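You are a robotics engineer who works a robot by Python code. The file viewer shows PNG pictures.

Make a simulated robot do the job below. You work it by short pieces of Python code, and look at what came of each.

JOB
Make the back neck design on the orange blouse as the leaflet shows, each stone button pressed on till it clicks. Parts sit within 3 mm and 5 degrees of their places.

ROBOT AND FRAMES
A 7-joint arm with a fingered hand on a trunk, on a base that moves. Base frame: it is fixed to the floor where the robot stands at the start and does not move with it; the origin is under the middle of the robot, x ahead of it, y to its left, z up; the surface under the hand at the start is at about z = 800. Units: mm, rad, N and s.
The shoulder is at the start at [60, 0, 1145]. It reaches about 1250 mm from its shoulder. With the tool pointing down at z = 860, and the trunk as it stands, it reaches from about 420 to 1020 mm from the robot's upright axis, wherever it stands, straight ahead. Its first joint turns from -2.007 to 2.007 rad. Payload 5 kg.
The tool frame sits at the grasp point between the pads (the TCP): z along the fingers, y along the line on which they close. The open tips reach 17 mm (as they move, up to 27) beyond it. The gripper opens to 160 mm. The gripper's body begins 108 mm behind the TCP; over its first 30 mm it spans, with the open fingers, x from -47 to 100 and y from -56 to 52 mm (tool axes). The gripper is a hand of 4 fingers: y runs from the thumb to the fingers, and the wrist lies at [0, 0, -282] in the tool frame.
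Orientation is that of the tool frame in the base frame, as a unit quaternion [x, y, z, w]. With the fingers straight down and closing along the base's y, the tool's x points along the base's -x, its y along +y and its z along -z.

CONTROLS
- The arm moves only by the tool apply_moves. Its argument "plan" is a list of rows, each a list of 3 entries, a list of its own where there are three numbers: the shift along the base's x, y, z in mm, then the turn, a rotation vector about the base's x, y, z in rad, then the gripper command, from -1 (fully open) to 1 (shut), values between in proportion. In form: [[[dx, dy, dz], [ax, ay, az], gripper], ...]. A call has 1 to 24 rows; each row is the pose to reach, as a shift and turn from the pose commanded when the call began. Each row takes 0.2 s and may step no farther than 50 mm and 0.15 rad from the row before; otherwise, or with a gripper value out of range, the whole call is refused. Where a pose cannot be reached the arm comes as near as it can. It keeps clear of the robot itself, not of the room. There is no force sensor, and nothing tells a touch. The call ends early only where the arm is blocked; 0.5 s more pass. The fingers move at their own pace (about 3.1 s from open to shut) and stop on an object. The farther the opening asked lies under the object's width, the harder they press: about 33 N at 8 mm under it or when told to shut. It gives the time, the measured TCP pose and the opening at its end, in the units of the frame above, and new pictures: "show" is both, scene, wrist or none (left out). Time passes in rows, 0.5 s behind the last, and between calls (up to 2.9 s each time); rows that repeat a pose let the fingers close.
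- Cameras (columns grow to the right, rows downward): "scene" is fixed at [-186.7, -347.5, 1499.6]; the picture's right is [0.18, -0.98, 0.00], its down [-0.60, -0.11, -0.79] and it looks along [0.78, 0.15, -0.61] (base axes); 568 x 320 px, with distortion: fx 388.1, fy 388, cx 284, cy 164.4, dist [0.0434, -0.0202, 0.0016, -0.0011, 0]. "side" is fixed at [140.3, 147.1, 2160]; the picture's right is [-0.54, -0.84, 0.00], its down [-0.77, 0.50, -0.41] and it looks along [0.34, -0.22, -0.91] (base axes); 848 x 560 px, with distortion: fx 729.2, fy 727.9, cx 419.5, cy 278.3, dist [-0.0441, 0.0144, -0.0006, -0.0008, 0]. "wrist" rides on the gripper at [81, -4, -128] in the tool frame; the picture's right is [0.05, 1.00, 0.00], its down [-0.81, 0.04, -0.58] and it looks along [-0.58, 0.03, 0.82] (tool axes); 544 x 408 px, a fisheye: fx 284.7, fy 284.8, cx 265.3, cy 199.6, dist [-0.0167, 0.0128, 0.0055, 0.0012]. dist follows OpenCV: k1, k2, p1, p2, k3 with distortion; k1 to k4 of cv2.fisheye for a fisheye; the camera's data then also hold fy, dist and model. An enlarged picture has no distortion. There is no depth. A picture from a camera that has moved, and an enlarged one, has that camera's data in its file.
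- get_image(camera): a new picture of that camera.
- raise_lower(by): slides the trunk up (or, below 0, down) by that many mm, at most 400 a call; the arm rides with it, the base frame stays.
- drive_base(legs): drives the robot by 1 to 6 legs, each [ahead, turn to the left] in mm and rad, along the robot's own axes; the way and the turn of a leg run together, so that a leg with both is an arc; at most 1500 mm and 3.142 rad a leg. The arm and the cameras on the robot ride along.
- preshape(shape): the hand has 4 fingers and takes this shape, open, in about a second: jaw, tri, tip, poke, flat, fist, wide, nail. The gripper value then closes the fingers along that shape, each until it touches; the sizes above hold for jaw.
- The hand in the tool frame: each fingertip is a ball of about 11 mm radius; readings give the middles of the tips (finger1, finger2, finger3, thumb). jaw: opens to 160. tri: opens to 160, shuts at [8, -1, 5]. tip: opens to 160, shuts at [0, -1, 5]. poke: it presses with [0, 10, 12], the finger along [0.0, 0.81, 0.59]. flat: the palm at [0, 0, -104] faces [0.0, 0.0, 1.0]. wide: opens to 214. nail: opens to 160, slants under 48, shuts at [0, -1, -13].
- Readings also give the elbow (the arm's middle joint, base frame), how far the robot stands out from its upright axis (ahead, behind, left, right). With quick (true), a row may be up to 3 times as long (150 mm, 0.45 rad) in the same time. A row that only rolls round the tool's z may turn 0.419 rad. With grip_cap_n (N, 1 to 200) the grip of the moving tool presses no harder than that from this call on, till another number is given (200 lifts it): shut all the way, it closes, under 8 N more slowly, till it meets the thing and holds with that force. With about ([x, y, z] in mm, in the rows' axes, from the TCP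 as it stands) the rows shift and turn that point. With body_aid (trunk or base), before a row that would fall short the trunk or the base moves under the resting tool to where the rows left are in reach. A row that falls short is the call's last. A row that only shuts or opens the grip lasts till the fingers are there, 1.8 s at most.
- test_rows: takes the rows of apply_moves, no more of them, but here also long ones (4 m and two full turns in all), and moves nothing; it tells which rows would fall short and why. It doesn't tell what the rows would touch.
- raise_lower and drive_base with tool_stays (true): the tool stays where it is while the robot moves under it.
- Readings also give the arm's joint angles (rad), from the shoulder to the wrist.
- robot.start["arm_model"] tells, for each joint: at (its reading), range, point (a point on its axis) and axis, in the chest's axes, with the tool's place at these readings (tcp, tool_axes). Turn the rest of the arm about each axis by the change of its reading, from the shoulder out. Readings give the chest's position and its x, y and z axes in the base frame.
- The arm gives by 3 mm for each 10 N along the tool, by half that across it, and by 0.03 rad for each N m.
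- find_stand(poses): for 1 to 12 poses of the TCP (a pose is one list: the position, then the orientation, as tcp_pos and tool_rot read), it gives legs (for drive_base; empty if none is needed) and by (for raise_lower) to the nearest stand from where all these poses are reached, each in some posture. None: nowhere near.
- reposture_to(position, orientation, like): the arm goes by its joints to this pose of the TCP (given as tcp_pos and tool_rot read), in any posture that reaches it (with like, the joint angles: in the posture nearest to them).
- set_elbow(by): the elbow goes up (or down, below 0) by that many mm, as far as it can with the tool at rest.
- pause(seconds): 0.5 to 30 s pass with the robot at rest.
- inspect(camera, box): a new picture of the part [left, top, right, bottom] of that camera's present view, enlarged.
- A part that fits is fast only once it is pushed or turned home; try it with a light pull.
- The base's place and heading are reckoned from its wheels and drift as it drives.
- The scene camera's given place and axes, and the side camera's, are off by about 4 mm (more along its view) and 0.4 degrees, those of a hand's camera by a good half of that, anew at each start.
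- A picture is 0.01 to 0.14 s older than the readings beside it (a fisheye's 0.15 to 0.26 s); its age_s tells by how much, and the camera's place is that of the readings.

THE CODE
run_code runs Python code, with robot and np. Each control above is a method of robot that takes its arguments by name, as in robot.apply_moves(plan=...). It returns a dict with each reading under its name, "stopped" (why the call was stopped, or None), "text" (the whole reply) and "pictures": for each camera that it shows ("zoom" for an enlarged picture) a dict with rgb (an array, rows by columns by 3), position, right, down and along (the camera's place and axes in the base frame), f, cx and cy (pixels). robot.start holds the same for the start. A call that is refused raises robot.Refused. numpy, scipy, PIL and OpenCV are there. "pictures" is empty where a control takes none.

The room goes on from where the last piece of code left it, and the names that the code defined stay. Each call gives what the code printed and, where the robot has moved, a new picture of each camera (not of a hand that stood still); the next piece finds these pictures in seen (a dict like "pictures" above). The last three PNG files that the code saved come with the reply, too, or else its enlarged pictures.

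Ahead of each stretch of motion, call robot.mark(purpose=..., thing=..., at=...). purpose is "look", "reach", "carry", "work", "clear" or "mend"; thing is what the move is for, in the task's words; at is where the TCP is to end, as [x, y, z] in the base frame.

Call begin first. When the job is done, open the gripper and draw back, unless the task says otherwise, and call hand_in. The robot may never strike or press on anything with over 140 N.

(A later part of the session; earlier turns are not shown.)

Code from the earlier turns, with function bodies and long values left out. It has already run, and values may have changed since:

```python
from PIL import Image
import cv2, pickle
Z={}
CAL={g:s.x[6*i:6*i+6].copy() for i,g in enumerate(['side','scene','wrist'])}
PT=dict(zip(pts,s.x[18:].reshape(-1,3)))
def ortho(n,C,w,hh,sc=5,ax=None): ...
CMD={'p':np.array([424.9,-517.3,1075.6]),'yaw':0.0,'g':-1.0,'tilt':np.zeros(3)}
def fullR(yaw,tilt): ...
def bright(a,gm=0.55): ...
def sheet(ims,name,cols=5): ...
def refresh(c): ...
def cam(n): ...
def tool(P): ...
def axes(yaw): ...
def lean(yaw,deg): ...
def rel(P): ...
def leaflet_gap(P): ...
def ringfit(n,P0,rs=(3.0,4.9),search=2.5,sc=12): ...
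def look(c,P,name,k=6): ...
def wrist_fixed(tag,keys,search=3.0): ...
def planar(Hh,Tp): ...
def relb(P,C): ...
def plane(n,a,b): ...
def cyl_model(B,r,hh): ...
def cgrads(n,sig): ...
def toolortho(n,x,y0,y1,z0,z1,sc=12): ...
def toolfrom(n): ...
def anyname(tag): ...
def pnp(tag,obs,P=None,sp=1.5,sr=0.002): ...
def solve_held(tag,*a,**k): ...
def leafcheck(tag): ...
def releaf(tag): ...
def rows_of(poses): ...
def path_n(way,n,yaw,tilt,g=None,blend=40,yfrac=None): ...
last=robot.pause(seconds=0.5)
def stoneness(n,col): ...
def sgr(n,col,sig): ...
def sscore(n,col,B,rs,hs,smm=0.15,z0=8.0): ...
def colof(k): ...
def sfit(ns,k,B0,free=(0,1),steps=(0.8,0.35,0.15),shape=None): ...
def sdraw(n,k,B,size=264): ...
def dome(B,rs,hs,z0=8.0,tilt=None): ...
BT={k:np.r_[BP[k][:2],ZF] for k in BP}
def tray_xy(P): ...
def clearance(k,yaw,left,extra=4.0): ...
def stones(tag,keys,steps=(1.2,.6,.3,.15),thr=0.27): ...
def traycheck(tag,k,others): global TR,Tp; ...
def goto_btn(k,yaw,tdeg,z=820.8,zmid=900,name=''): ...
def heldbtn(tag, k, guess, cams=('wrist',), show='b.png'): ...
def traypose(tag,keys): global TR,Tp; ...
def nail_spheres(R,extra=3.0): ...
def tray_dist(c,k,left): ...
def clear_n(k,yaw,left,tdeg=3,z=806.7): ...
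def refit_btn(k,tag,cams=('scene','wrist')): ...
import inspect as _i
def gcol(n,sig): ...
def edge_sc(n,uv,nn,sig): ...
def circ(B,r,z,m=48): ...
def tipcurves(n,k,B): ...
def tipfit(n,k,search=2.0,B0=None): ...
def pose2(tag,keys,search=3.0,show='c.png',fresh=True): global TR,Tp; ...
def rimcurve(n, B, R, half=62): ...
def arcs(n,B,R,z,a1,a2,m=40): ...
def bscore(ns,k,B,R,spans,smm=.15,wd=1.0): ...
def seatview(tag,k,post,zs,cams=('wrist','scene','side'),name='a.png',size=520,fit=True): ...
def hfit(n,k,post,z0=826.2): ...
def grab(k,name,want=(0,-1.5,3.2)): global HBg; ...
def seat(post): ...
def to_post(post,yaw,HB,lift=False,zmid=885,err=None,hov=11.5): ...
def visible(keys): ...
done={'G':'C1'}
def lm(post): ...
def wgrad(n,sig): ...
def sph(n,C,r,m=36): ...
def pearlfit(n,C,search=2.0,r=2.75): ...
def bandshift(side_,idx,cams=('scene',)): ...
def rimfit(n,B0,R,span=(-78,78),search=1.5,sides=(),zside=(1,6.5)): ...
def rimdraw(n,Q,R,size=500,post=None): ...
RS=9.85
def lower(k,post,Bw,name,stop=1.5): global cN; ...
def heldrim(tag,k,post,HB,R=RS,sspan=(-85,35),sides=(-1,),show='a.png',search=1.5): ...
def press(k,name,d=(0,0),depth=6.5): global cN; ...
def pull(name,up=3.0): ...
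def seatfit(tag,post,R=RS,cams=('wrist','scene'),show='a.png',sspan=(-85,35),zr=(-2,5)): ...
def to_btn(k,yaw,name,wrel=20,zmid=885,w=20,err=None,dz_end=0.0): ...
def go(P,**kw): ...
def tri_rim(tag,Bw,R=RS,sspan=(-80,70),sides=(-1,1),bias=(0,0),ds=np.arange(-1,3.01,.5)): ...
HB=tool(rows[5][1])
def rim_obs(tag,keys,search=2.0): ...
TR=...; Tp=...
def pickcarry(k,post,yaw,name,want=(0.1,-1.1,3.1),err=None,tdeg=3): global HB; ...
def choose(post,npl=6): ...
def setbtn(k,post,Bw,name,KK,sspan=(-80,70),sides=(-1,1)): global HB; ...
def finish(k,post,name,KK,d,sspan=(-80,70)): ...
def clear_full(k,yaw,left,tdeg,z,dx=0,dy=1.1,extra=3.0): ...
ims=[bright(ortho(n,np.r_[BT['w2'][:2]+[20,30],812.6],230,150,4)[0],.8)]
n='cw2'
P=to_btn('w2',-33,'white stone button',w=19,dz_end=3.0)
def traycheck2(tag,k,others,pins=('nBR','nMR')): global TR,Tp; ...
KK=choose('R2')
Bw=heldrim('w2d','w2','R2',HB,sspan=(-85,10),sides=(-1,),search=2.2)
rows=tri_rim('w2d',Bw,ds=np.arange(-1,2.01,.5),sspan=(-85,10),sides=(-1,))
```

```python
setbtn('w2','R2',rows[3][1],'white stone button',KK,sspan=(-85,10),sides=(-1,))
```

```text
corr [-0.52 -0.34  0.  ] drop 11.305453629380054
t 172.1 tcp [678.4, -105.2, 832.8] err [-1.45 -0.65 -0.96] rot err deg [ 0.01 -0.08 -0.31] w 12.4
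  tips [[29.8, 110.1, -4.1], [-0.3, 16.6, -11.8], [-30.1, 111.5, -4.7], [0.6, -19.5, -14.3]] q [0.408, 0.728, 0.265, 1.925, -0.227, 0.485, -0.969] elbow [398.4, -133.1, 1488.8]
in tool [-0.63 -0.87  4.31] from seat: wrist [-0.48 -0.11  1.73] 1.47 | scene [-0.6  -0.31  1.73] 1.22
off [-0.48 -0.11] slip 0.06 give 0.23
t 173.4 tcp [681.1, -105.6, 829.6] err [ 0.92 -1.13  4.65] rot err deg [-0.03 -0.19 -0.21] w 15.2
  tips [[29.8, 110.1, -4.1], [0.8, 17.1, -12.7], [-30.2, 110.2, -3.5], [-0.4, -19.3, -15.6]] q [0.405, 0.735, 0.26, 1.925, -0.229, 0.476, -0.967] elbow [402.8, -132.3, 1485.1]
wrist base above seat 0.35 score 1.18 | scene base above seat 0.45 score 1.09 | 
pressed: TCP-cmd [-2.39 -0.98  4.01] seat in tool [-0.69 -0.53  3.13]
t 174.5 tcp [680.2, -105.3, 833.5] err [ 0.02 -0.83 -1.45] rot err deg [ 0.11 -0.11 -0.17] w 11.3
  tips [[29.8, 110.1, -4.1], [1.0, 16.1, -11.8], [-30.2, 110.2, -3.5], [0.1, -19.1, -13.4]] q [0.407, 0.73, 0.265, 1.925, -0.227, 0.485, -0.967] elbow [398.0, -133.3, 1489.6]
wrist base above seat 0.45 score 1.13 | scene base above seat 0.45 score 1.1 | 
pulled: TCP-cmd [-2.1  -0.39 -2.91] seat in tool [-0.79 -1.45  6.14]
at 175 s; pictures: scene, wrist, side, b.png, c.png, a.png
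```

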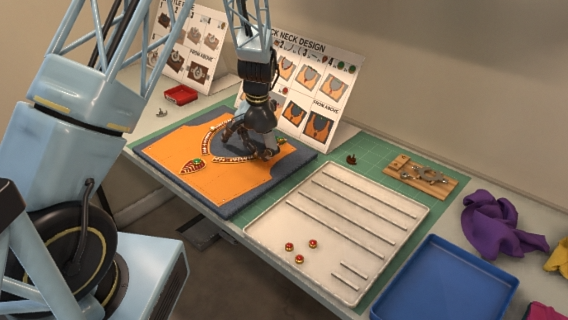

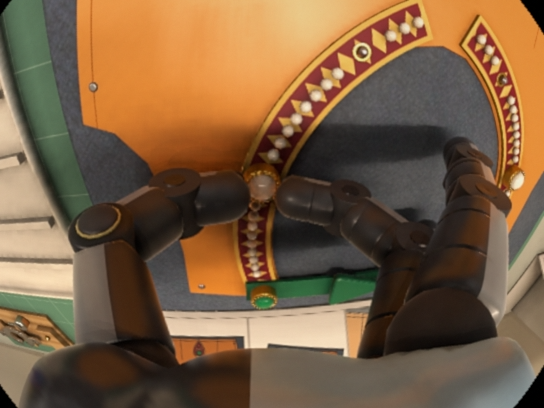

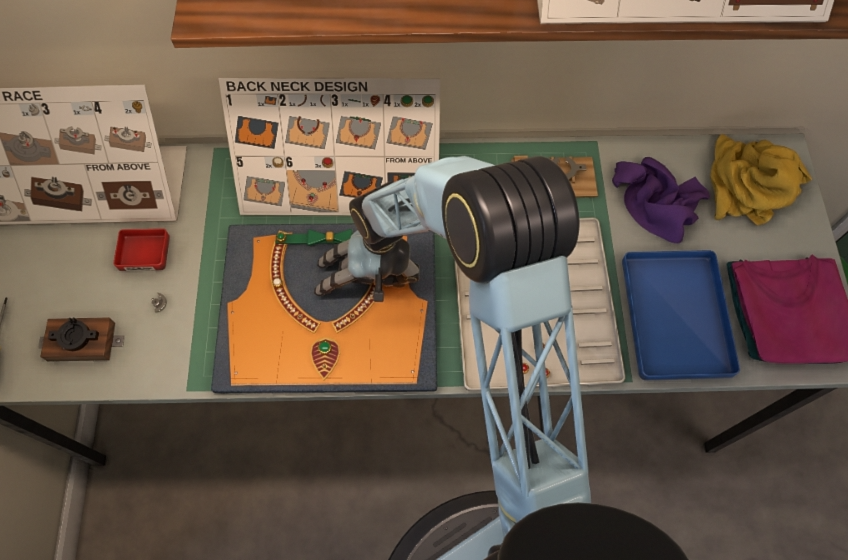

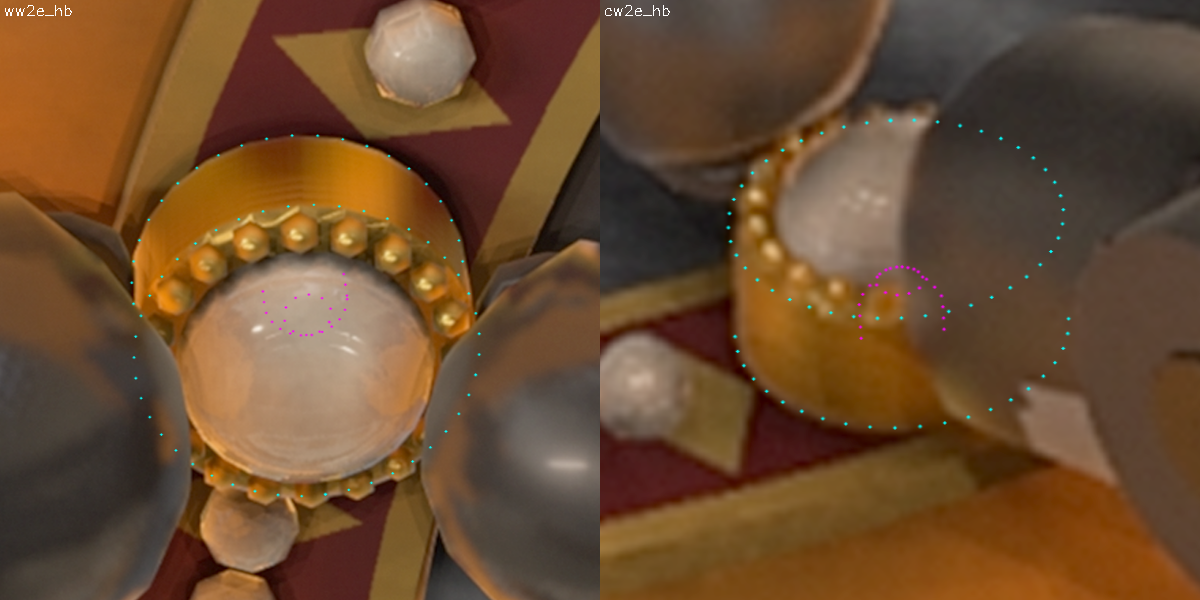

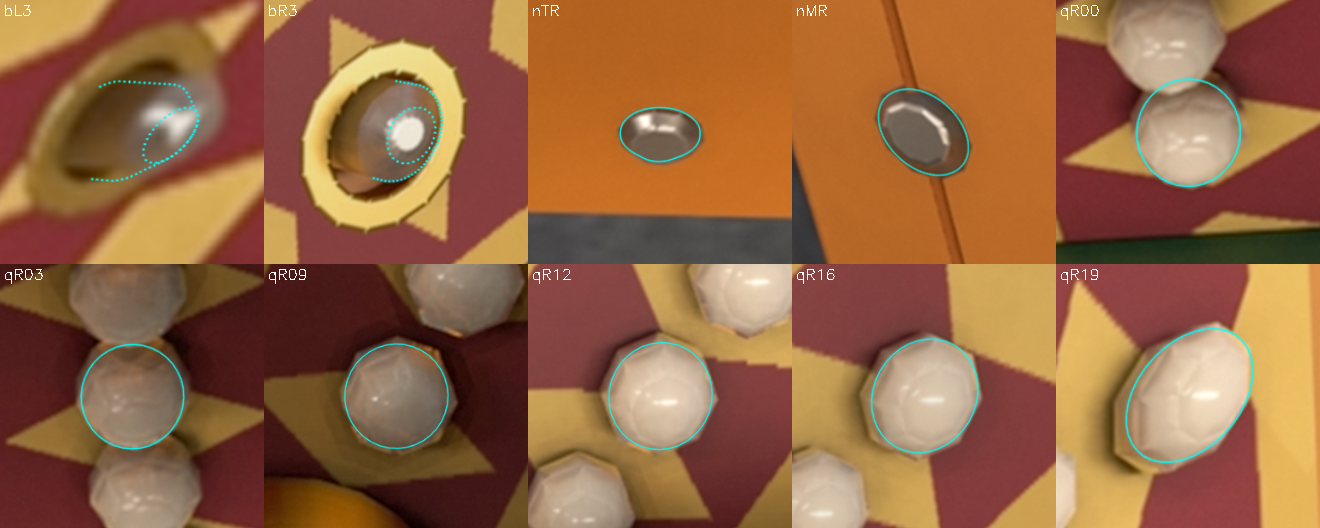

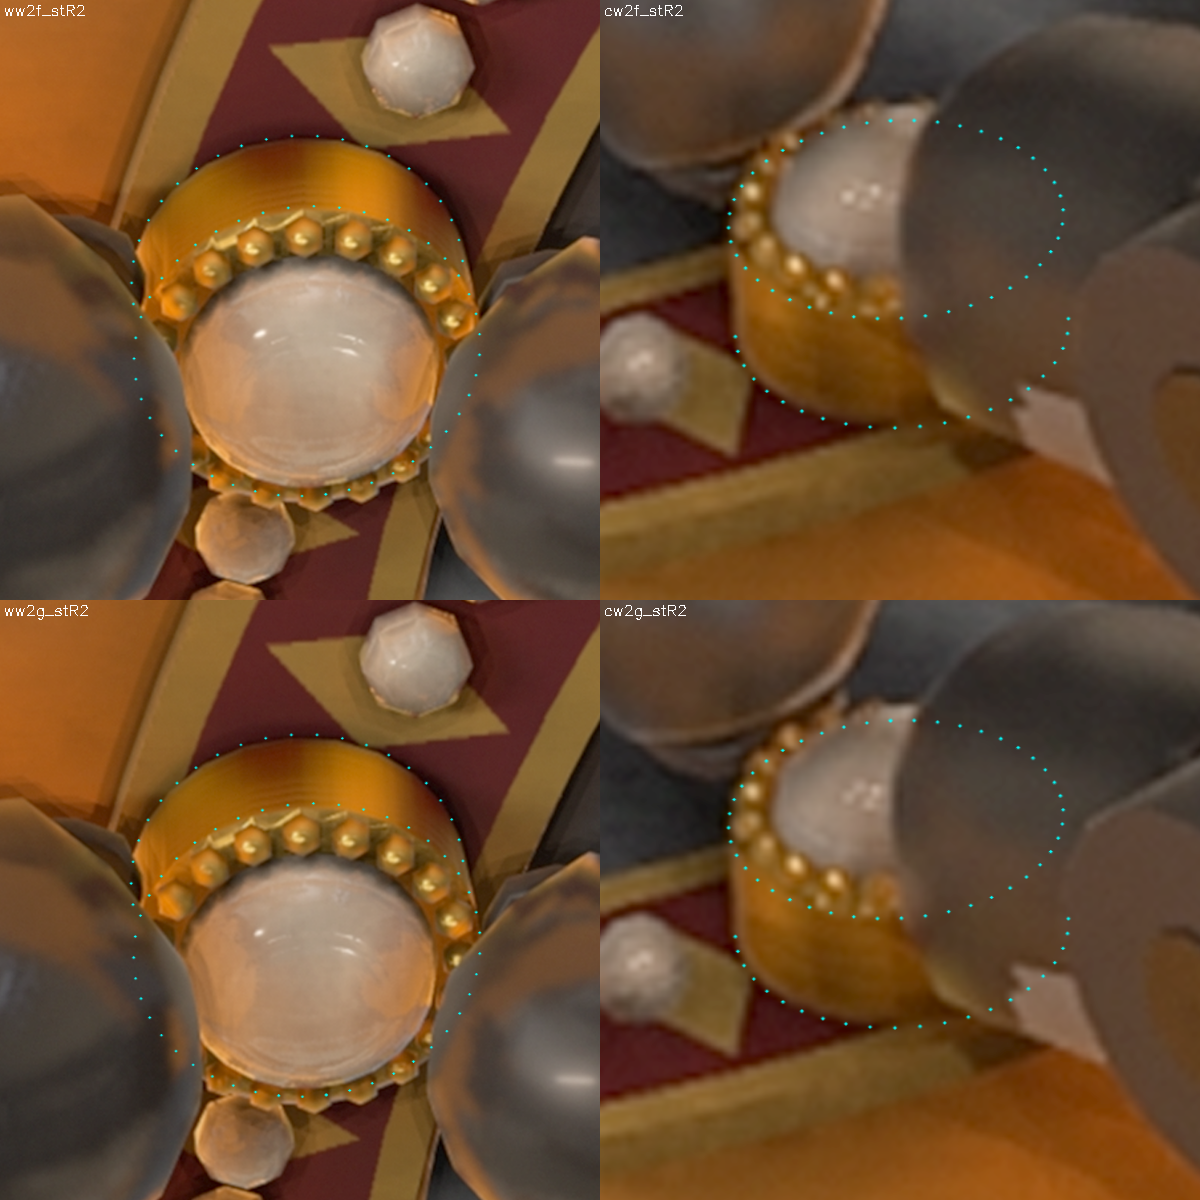

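```python
done['w2']='R2'
refresh('scene')
for k in ['r1','r2','r3']:
    n='cnow_r'+k; look('scene',BT[k]+[0,0,5],n,8); B,s=rimfit(n,BT[k],RS,span=(-75,75),search=3); print(k,(B-BT[k])[:2],round(s,2))
    if s>.85 and np.linalg.norm(B-BT[k])>.4: BT[k]=B; PT['k'+k]=B+[0,0,9]
print([(y,np.round(clear_n('r1',y,['r1','r2','r3']),1)) for y in (-36,-33,-30)])
TD=3; ERT=np.array([-0.5,-1.9,-2.6]); ZP=806.9
P=to_btn('r1',-32,'red stone button'); print(len(P))
go(P,grip_cap_n=10)
traycheck2('r1a','r1',['r2','r3'])
```

```text
r1 [-0.05  0.  ] 1.18
r2 [ 0.1  -0.07] 1.12
r3 [ 0.   -0.07] 1.09
[(-36, array([21.1, 48. , 13.3])), (-33, array([21.1, 45.6, 17.8])), (-30, array([21.2, 43.3, 19. ]))]
19
t 179.3 tcp [399.4, -302.4, 809.0] err [ 0.33 -2.39 -0.5 ] rot err deg [-0.12  0.06  0.17] w 19.3
  tips [[29.9, 122.8, -13.7], [-0.7, 20.2, -11.7], [-29.8, 125.3, -15.6], [-0.2, -21.0, -13.8]] q [0.953, 0.616, 0.22, 2.332, -0.353, 0.227, -1.442] elbow [254.5, -258.2, 1529.8]
r1 [0.4  0.57] 0.74; r2 [0.57 0.6 ] 0.69; 
pnp r1a [-0.72 -0.1  -0.13] [-0.   -0.   -0.02] res [ 0.18  0.27 -0.25 -0.28]
r1 [-0.07  0.  ] 0.75; r2 [0.07 0.03] 0.68; 
pnp r1a [-0.72 -0.1  -0.12] [-0.   -0.   -0.02] res [ 0.18  0.27 -0.24 -0.28]
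TCP [ 397.82 -302.67  806.69] minus cmd [-1.24 -2.67 -2.81] button in tool [-0.22 -0.32  3.28]
at 179 s; pictures: scene, wrist, side, c.png, a.png
```

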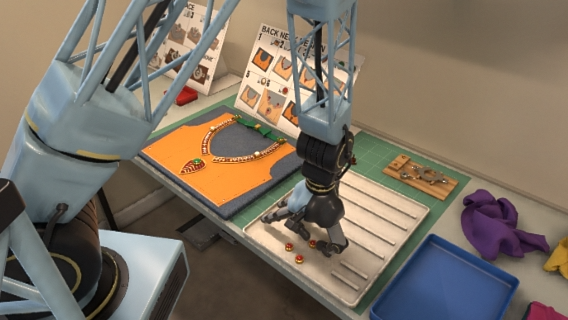

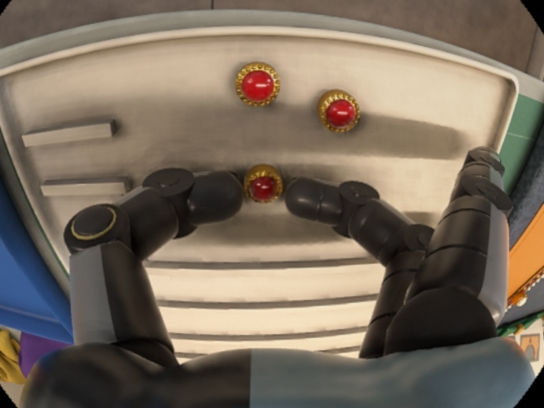

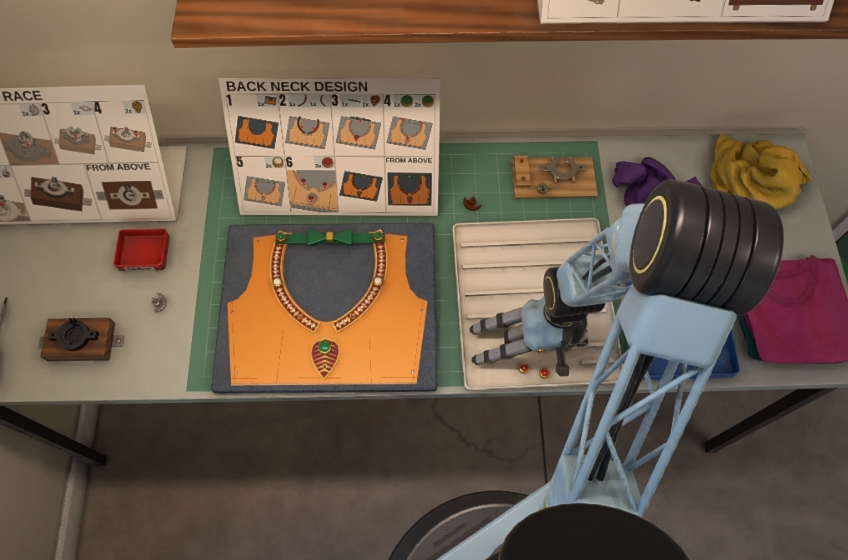

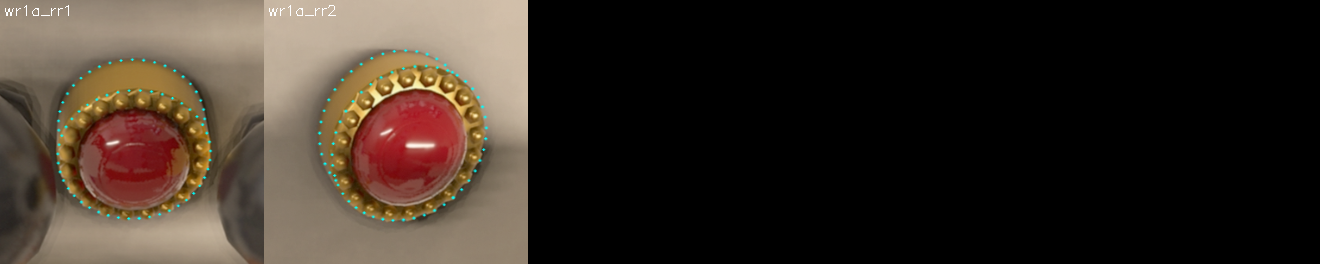

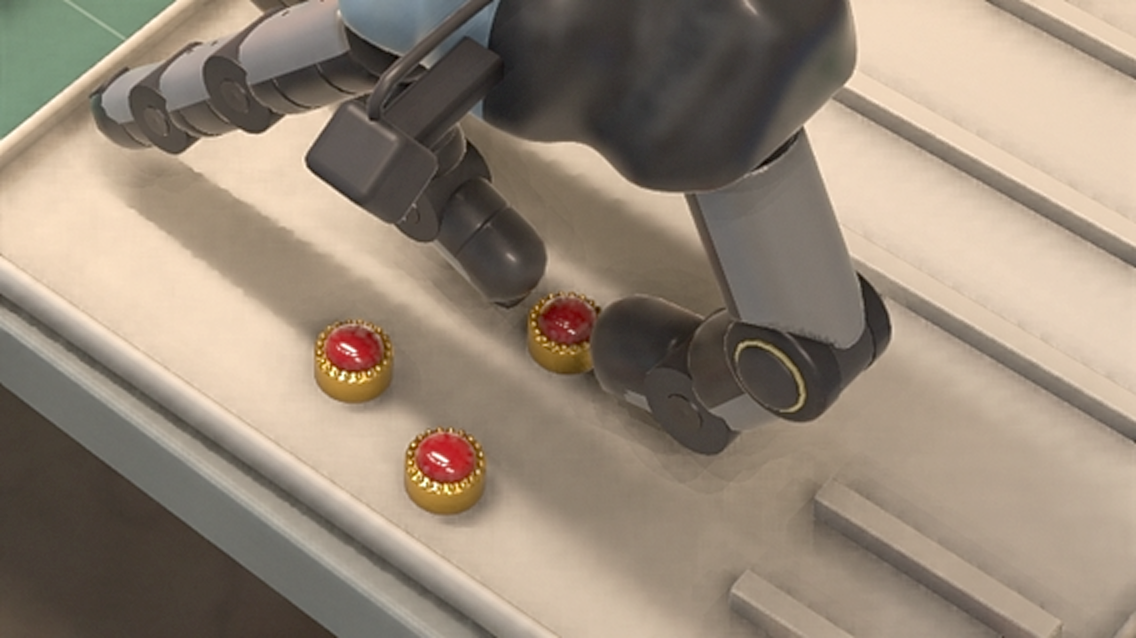

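```python
pickcarry('r1','R3',-65,'red stone button',want=(-0.1,-0.9,3.4),err=np.array([-2.1,-0.9,-2.2]))
refresh('wrist'); refresh('scene'); refresh('side')
KK=choose('R3'); pose2('r1d',KK)
Bw=heldrim('r1d','r1','R3',HB,sspan=(-85,10),sides=(-1,),search=2.2)
look('side',Bw+[0,0,4],'sr1d_hb',8); sheet([rimdraw('sr1d_hb',Bw,RS,600,'R3')],'b.png',1)
for dz in (-1,-.5,0,.5,1):
    o,_=cam('wr1d_hb'); d=Bw-o; d/=-d[2]; print(dz,round(rimfit('wr1d_hb',Bw+d*dz,RS,search=.4)[1],3),end='; ')
print('spare tips',[np.round(Tp+TR.apply(t),1) for t in (last['fingertips'][0],last['fingertips'][2])])
```

```text
corr [0.4  0.43 0.15]
t 180.8 tcp [399.4, -302.2, 808.4] err [-0.07 -2.62 -1.25] rot err deg [-0.12  0.06  0.17] w 11.6
  tips [[30.3, 114.7, -6.8], [0.0, 16.2, -11.7], [-29.8, 112.6, -5.3], [-0.3, -20.4, -13.9]] q [0.951, 0.614, 0.22, 2.334, -0.353, 0.227, -1.442] elbow [255.6, -258.4, 1530.9]
19 leaflet [145. 137. 135. 135. 135.]
t 184.7 tcp [646.3, -25.0, 843.0] err [-0.52  0.85 -0.35] rot err deg [-0.03 -0.24  0.  ] w 11.4
  tips [[30.0, 111.3, -3.9], [0.0, 16.2, -11.7], [-29.4, 111.4, -4.7], [-0.2, -18.9, -14.1]] q [0.138, 0.644, 0.103, 2.047, -0.094, 0.403, -0.408] elbow [395.5, -41.8, 1519.1]
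bL3 [-0.74 -0.41] 0.89; nTR [0.1  0.52] 4.45; nBR [ 1.28 -0.37] 4.34; qL11 [ 0.35 -1.24] 0.15; qL16 [ 0.53 -1.3 ] 0.24; qR02 [-0.13  0.83] 0.16; qR07 [0.32 0.5 ] 0.18; qR11 [0.53 0.17] 0.19; qR19 [ 0.89 -0.94] 0.25; 
pnp r1d [-0.27  0.   -1.28] [0.05 0.02 0.11] res [ 0.71  4.66  0.95 -0.44 -0.05 -0.33 -0.65 -3.88  0.04  0.76 -0.63  0.12 -0.8  -0.12 -0.99 -2.87]
bL3 [-0.42  0.36] 0.91; nTR [-0.09 -0.16] 4.48; nBR [-0.01 -0.06] 3.83; qL11 [ 1.18 -0.53] 0.15; qL16 [ 1.   -0.56] 0.24; qR02 [-0.2   0.34] 0.16; qR07 [0.16 0.13] 0.18; qR11 [0.22 0.04] 0.19; qR19 [ 0.61 -0.5 ] 0.25; 
pnp r1d [-0.35 -0.29 -1.3 ] [0.01 0.03 0.07] res [ 1.09  6.84  0.44 -0.52  0.25 -0.15 -0.53 -2.88 -0.33 -3.01 -0.2   1.12 -0.89  0.43 -0.77  0.28 -0.72 -2.13]
TCP [645.75 -25.07 841.42] minus cmd [-1.07  0.78 -1.93]
in tool [-0.73 -1.07  3.8 ] from seat: wrist [ 1.37  0.82 11.77] 1.45 | scene [ 2.35  3.09 11.77] 0.73
-1 1.458; -0.5 1.451; 0 1.452; 0.5 1.454; 1 1.447; spare tips [array([733.6,  48.9, 851.7]), array([758.7,  -4.9, 852.5])]
at 185 s; pictures: scene, wrist, side, c.png, a.png, b.png
```

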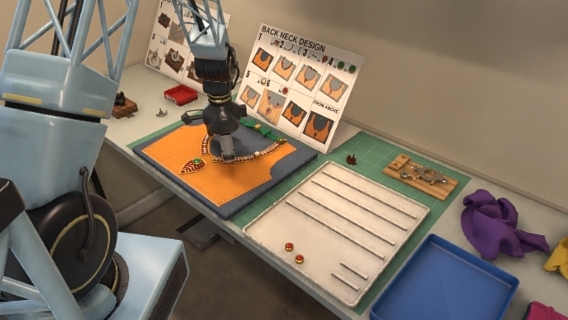

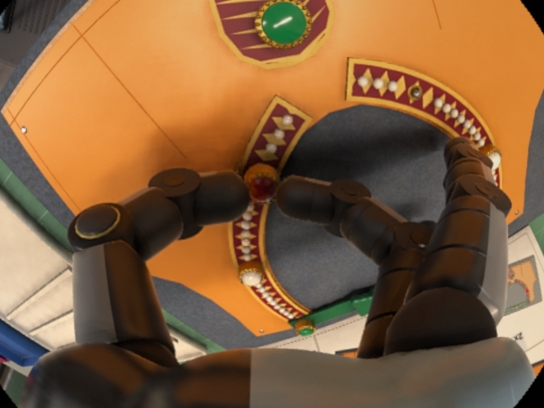

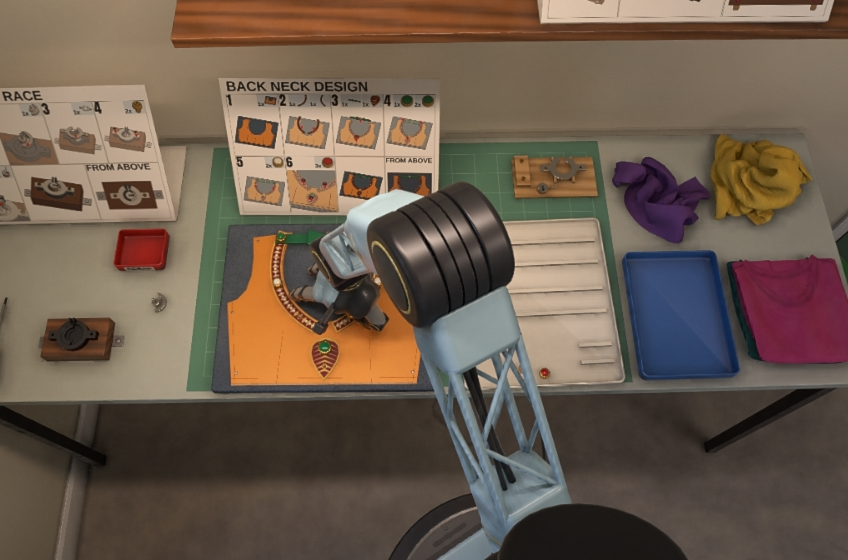

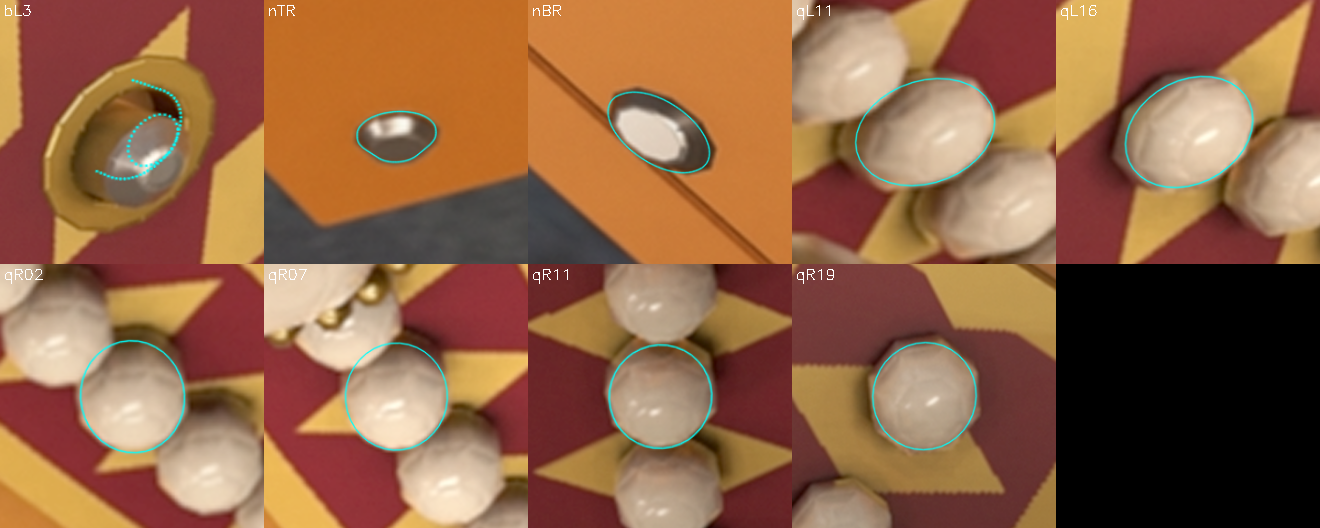

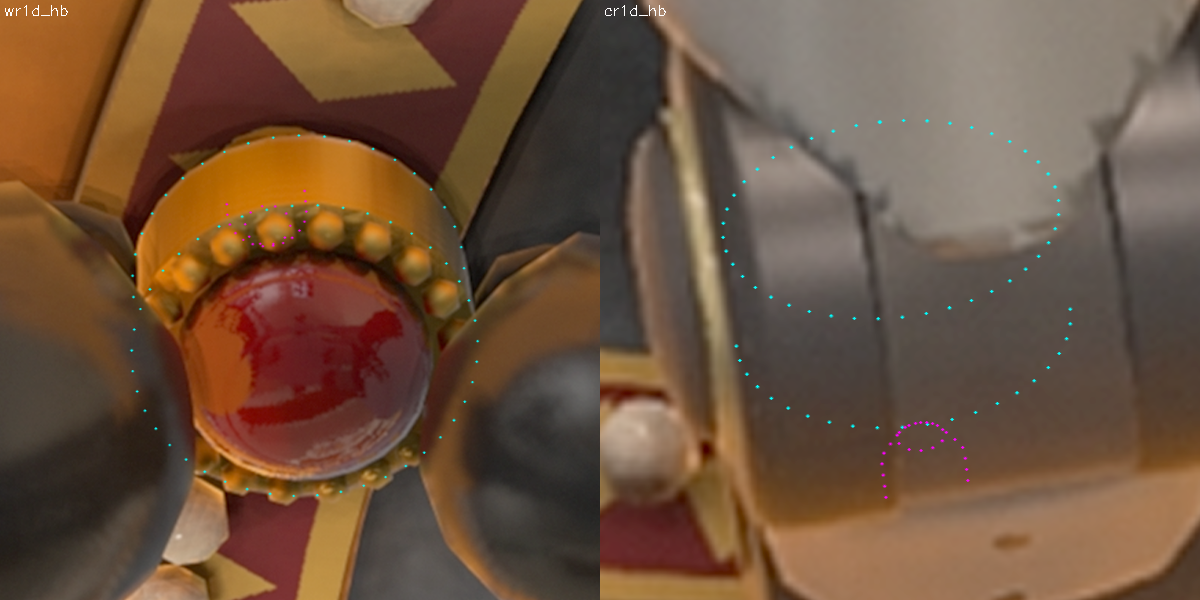

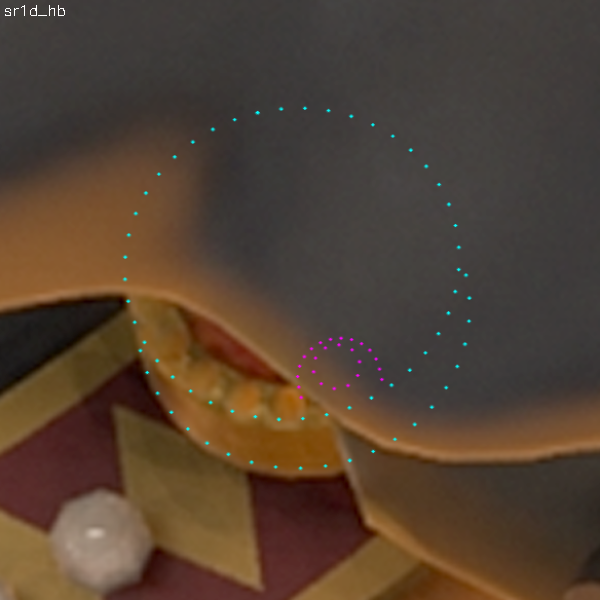

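```python
KK=['nTR','nBR','qR17','qR18','qR19','qR11','qR13','qL19','qL17','qL16']
pose2('r1d',KK)
Bw=heldrim('r1d','r1','R3',HB,sspan=(-85,10),sides=(-1,),search=2.2,show='b.png')
Bs,s=rimfit('sr1d_hb',Bw,RS,span=(-70,15)); print('side',Bs-PT['bR3'],s)
n='sr1d_q'; look('side',PT['qR17'],n,8); Q,s,_=pearlfit(n,PT['qR17']); print('pearl in side',Q-PT['qR17'],s)
sheet([rimdraw(n,Bw,RS,600,'R3') for n in ('wr1d_hb','sr1d_hb')],'a.png',2)
```

```text
nTR [0.1  0.52] 4.41; nBR [ 1.27 -0.38] 3.92; qR17 [ 0.95 -0.64] 0.24; qR18 [ 0.92 -0.82] 0.24; qR19 [ 0.89 -0.94] 0.25; qR11 [0.53 0.17] 0.19; qR13 [ 0.77 -0.37] 0.2; qL19 [ 0.95 -1.15] 0.26; qL17 [ 0.71 -1.33] 0.25; qL16 [ 0.53 -1.3 ] 0.24; 
pnp r1d [-0.77 -0.84 -1.43] [-0.06  0.12 -0.01] res [-0.92  0.03  0.68  0.67 -0.38  0.11  0.03 -0.26  0.32 -0.45 -0.35  1.49 -0.21  0.06 -0.1  -0.72  0.7  -0.87  0.26 -0.41]
nTR [0.11 0.07] 4.53; nBR [-0.08  0.08] 4.07; qR17 [0.07 0.07] 0.24; qR18 [ 0.04 -0.08] 0.24; qR19 [ 0.01 -0.14] 0.25; qR11 [-0.11  0.43] 0.19; qR13 [0.04 0.07] 0.2; qL19 [ 0.13 -0.11] 0.26; qL17 [-0.02 -0.23] 0.25; qL16 [ 0.1  -0.11] 0.24; 
pnp r1d [-0.77 -0.87 -1.43] [-0.07  0.12 -0.02] res [-0.92  0.05  0.69  0.67 -0.36  0.15  0.05 -0.3   0.28 -0.47 -0.35  1.29 -0.26  0.17 -0.06 -0.64  0.78 -0.79  0.17 -0.55]
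TCP [645.4  -24.82 841.27] minus cmd [-1.42  1.03 -2.07]
in tool [-0.72 -1.04  3.8 ] from seat: wrist [ 1.05  1.08 11.62] 1.45 | scene [ 3.13  3.41 11.62] 0.74
side [ 0.83  0.93 14.49] 1.1033228373527282
pearl in side [-0.06 -0.12  0.  ] 0.21713200448053113
at 185 s; pictures: c.png, b.png, a.png
```

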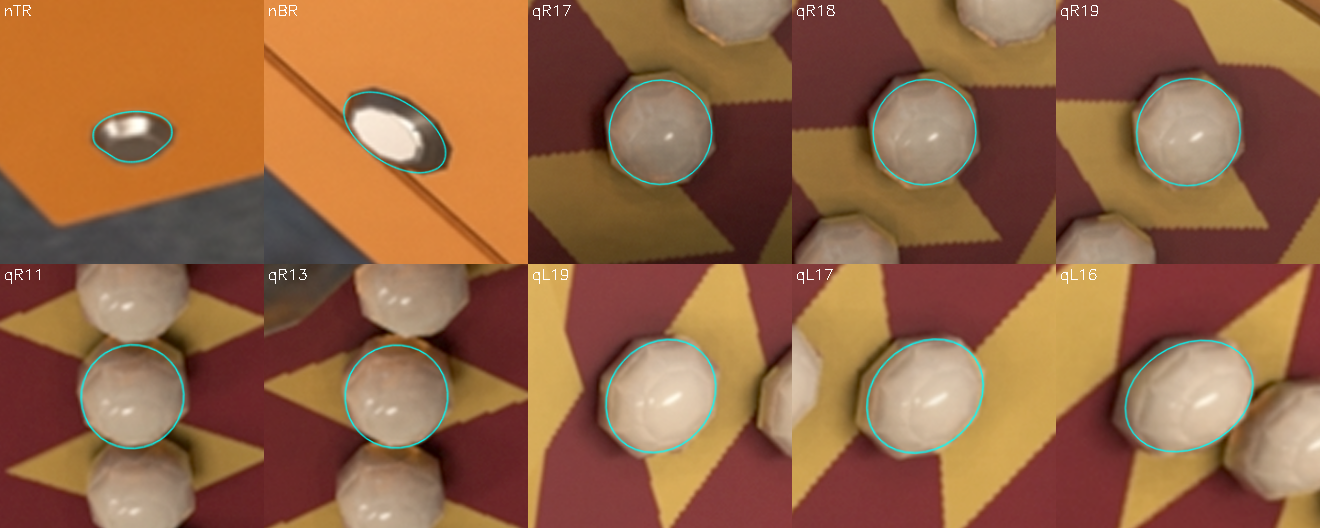

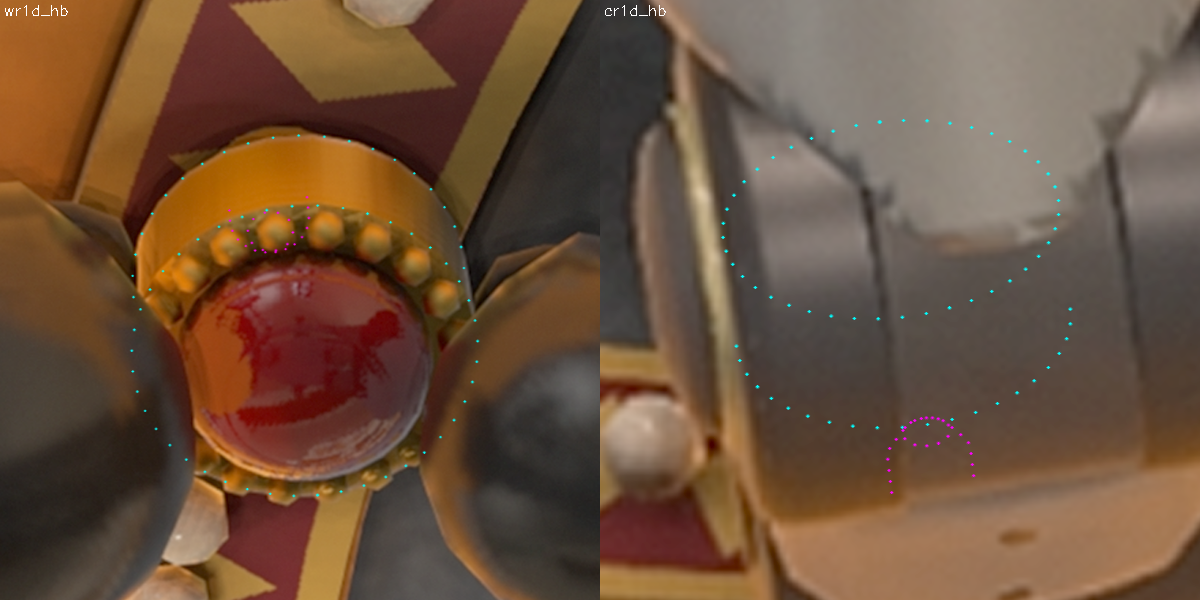

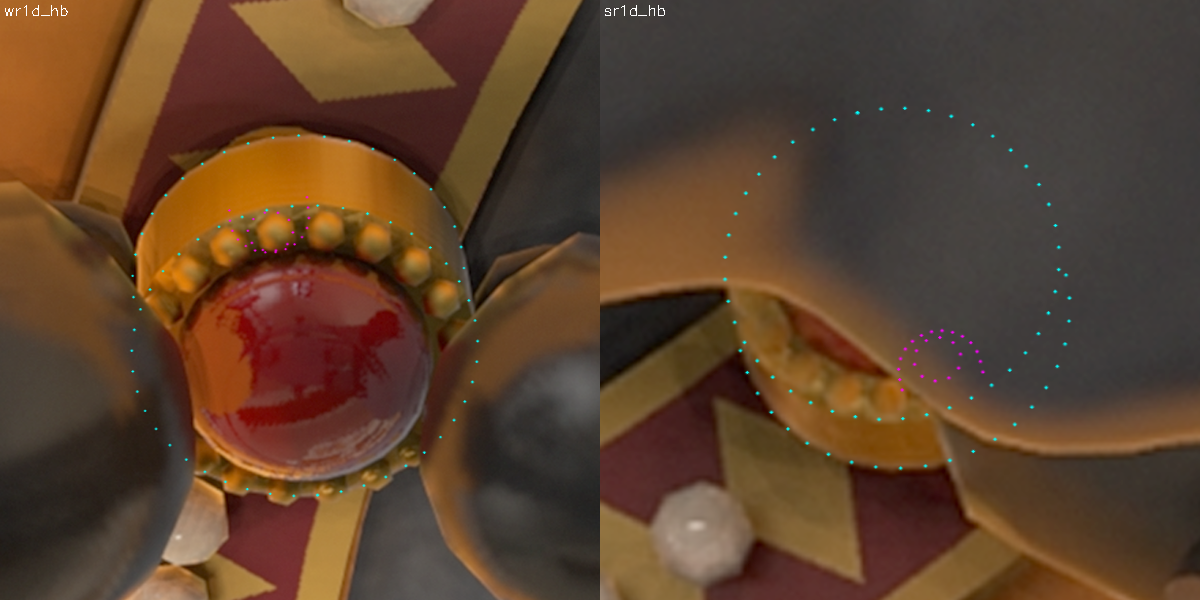

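```python
setbtn('r1','R3',Bw+[-0.05,-0.05,-0.1],'red stone button',KK,sspan=(-85,10),sides=(-1,))
```

```text
corr [-1.   -1.03  0.  ] drop 11.521115027808833
t 186.2 tcp [645.7, -26.4, 834.5] err [-0.12  0.49  1.17] rot err deg [-0.03 -0.24  0.  ] w 11.6
  tips [[30.0, 111.3, -3.9], [0.0, 16.2, -11.7], [-29.4, 111.4, -4.7], [-0.2, -18.9, -14.1]] q [0.141, 0.66, 0.101, 2.049, -0.098, 0.386, -0.41] elbow [395.8, -42.7, 1511.1]
in tool [-0.61 -0.75  3.92] from seat: wrist [-0.09 -0.38  1.93] 1.53 | scene [1.41 1.24 1.93] 0.76
off [-0.09 -0.38] slip 0.39 give 0.43
t 187.5 tcp [644.9, -25.5, 829.6] err [-0.98  1.12  4.67] rot err deg [-0.09 -0.34 -0.  ] w 14.8
  tips [[30.0, 111.3, -3.9], [-0.3, 16.9, -12.2], [-29.4, 111.4, -4.7], [0.6, -19.2, -15.1]] q [0.138, 0.667, 0.098, 2.049, -0.098, 0.377, -0.408] elbow [402.1, -43.5, 1513.0]
wrist base above seat 0.3 score 1.2 | scene base above seat 4.95 score 0.66 | 
pressed: TCP-cmd [-1.99  0.46  3.58] seat in tool [-0.68 -0.46  2.69]
t 188.6 tcp [645.5, -26.6, 832.2] err [-0.38  0.02 -2.73] rot err deg [-0.03 -0.24  0.  ] w 11.2
  tips [[30.0, 111.3, -3.9], [0.4, 16.0, -11.4], [-29.4, 111.4, -4.7], [0.0, -19.1, -13.7]] q [0.14, 0.661, 0.101, 2.049, -0.098, 0.384, -0.41] elbow [398.9, -43.8, 1512.7]
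wrist base above seat 0.3 score 1.11 | scene base above seat -2.0 score 0.56 | 
pulled: TCP-cmd [-1.82  0.03 -4.13] seat in tool [-0.22 -0.56  4.98]
at 189 s; pictures: scene, wrist, side, b.png, c.png, a.png
```

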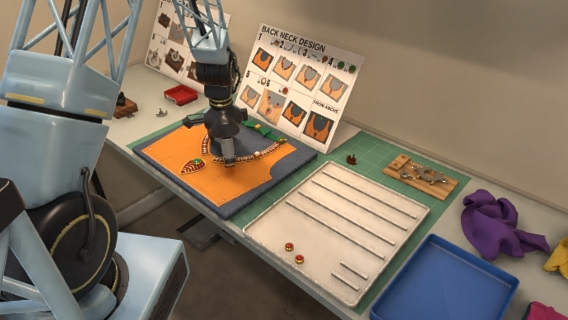

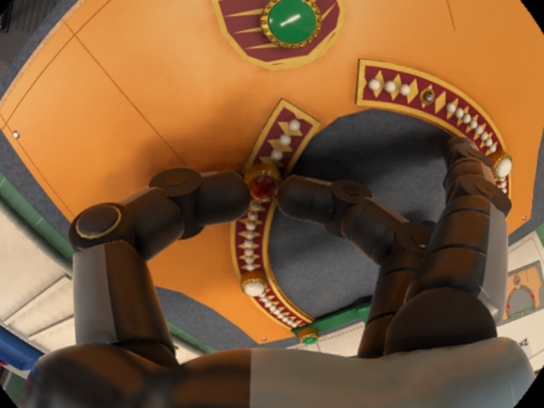

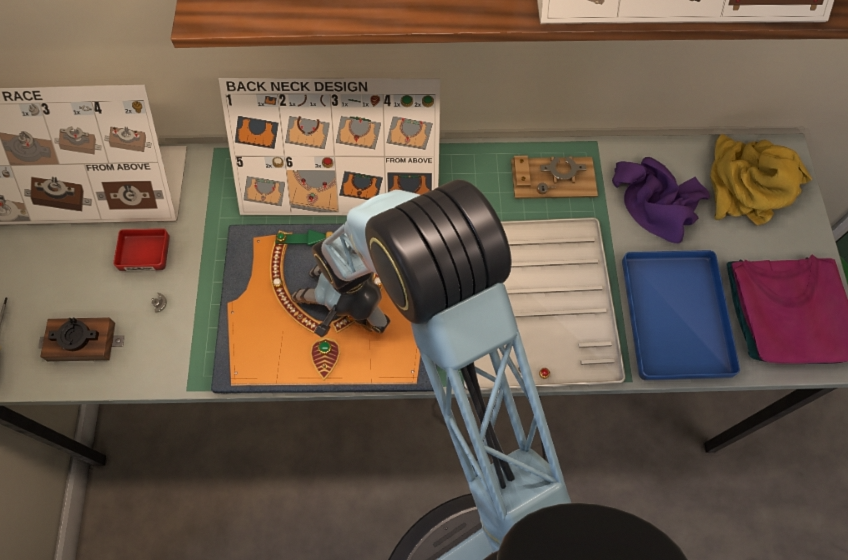

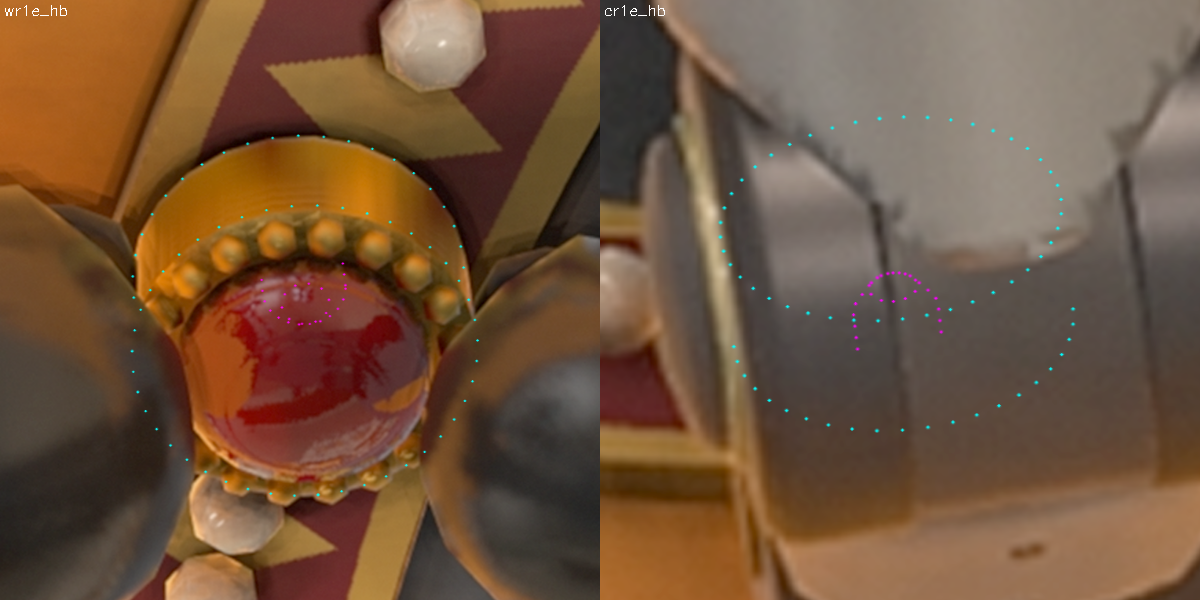

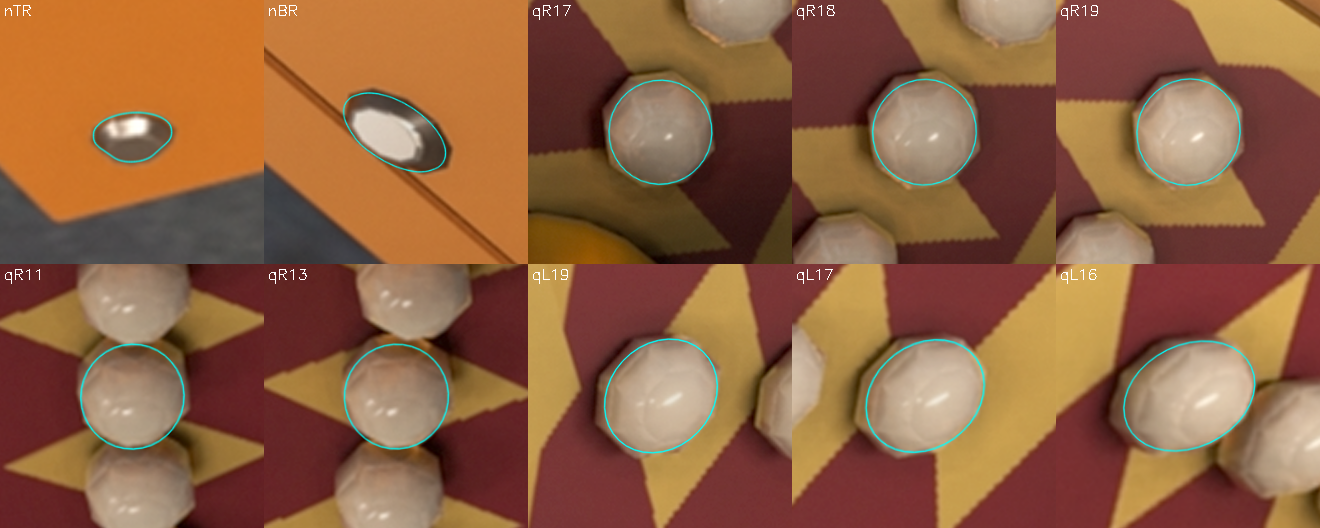

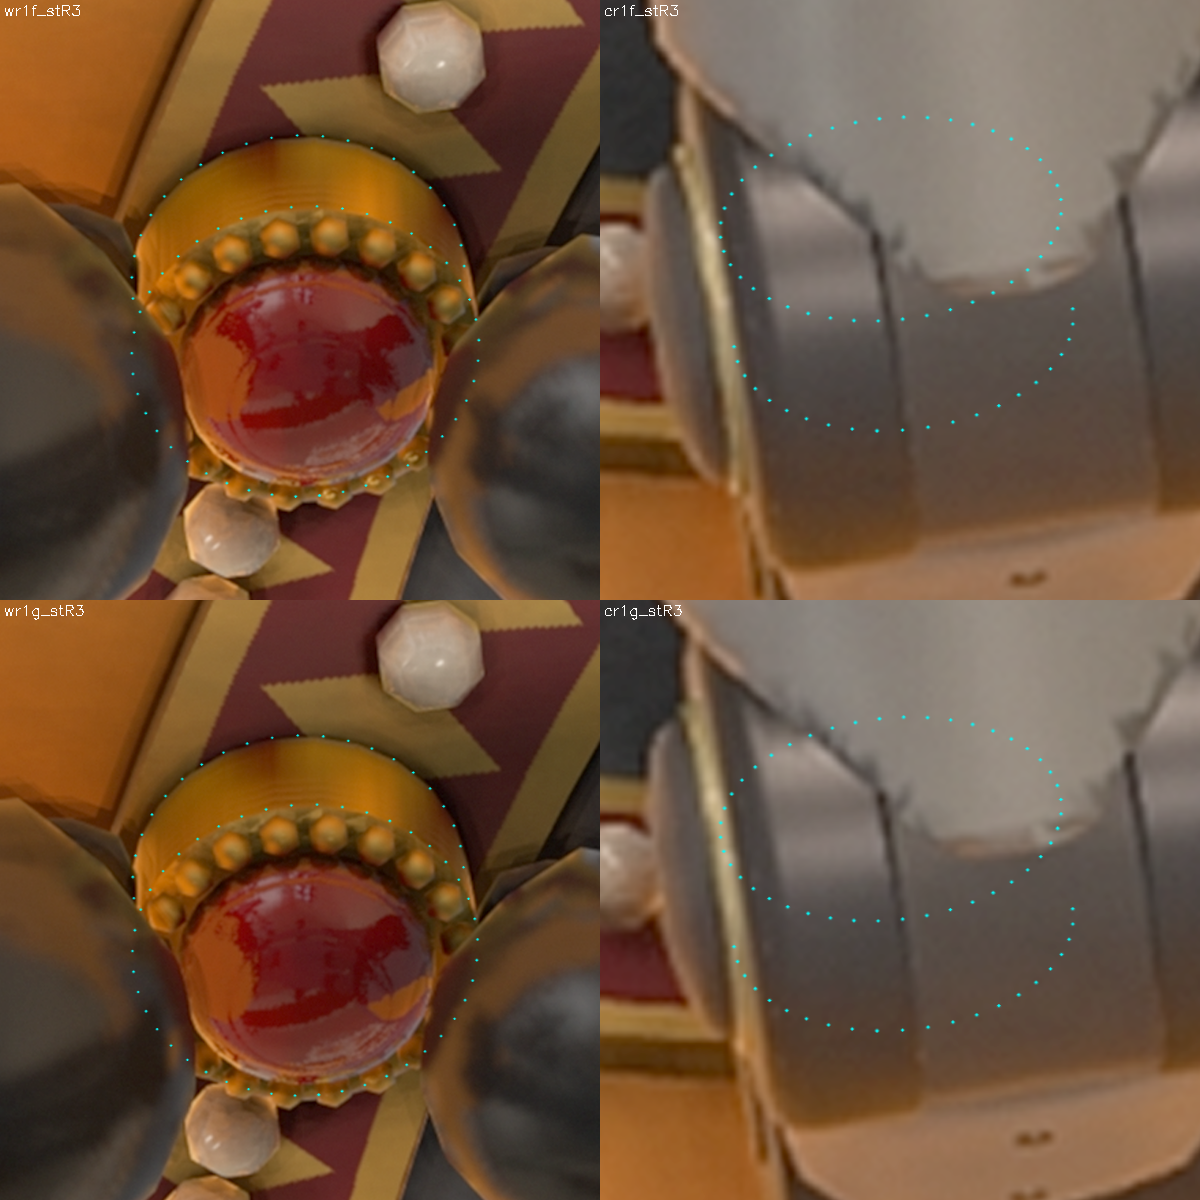

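```python
done['r1']='R3'
print('r3 first',[(y,np.round(clear_n('r3',y,['r2','r3']),1).tolist()) for y in (-18,-15,-12,10,12,15)])
print('r2 first',[(y,np.round(clear_n('r2',y,['r2','r3']),1).tolist()) for y in (12,15,18,21)])
cl=clear_n('r3',-13,['r2','r3']); print(cl)
k,yw=('r3',-13) if min(cl)>2.5 else ('r2',18)
ERT=np.array([-0.8,-2.2,-2.7])
P=to_btn(k,yw,'red stone button'); print(k,len(P))
go(P,grip_cap_n=10)
traycheck2(k+'a',k,[j for j in ('r2','r3') if j!=k])
seatfit(k+'a','R3',cams=('scene','side'),show='b.png',sspan=(-80,80));
```

```text
r3 first [(-18, [6.3, 42.9, 15.4]), (-15, [7.1, 43.6, 12.3]), (-12, [7.5, 44.4, 6.5]), (10, [1.9, 54.5, 11.3]), (12, [1.5, 55.6, 14.8]), (15, [0.9, 57.4, 17.7])]
r2 first [(12, [6.9, 86.5, 3.2]), (15, [6.6, 86.5, 8.4]), (18, [6.4, 86.5, 13.4]), (21, [6.3, 86.5, 16.0])]
(np.float64(7.590245536655491), np.float64(44.14718708118606), np.float64(8.363220443568643))
r3 20
t 193.6 tcp [350.3, -275.4, 809.6] err [-0.46  0.29  0.  ] rot err deg [ 0.01  0.11 -0.1 ] w 19.4
  tips [[30.4, 124.4, -15.2], [0.2, 20.3, -10.4], [-29.8, 121.7, -11.8], [0.1, -22.7, -15.1]] q [1.005, 0.585, 0.236, 2.44, -0.492, 0.182, -1.663] elbow [235.0, -260.2, 1536.6]
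r3 [-0.82  0.45] 0.68; r2 [-0.77 -1.03] 0.41; 
pnp r3a [ 0.14  0.65 -2.11] [ 0.01  0.04 -0.08] res [-2.31  1.41  2.35 -1.31]
r3 [-0.38  0.55] 0.66; r2 [-0.15 -0.97] 0.4; 
pnp r3a [ 0.3   0.83 -2.95] [ 0.    0.04 -0.08] res [-3.14  1.45  3.3  -1.32]
TCP [ 347.82 -276.12  810.86] minus cmd [-2.94 -0.43  1.26] button in tool [-2.5  -2.83  7.32]
scene base above seat 0.35 score 1.1 | side base above seat 0.5 score 1.07 |
at 194 s; pictures: scene, wrist, side, c.png, a.png, b.png
```

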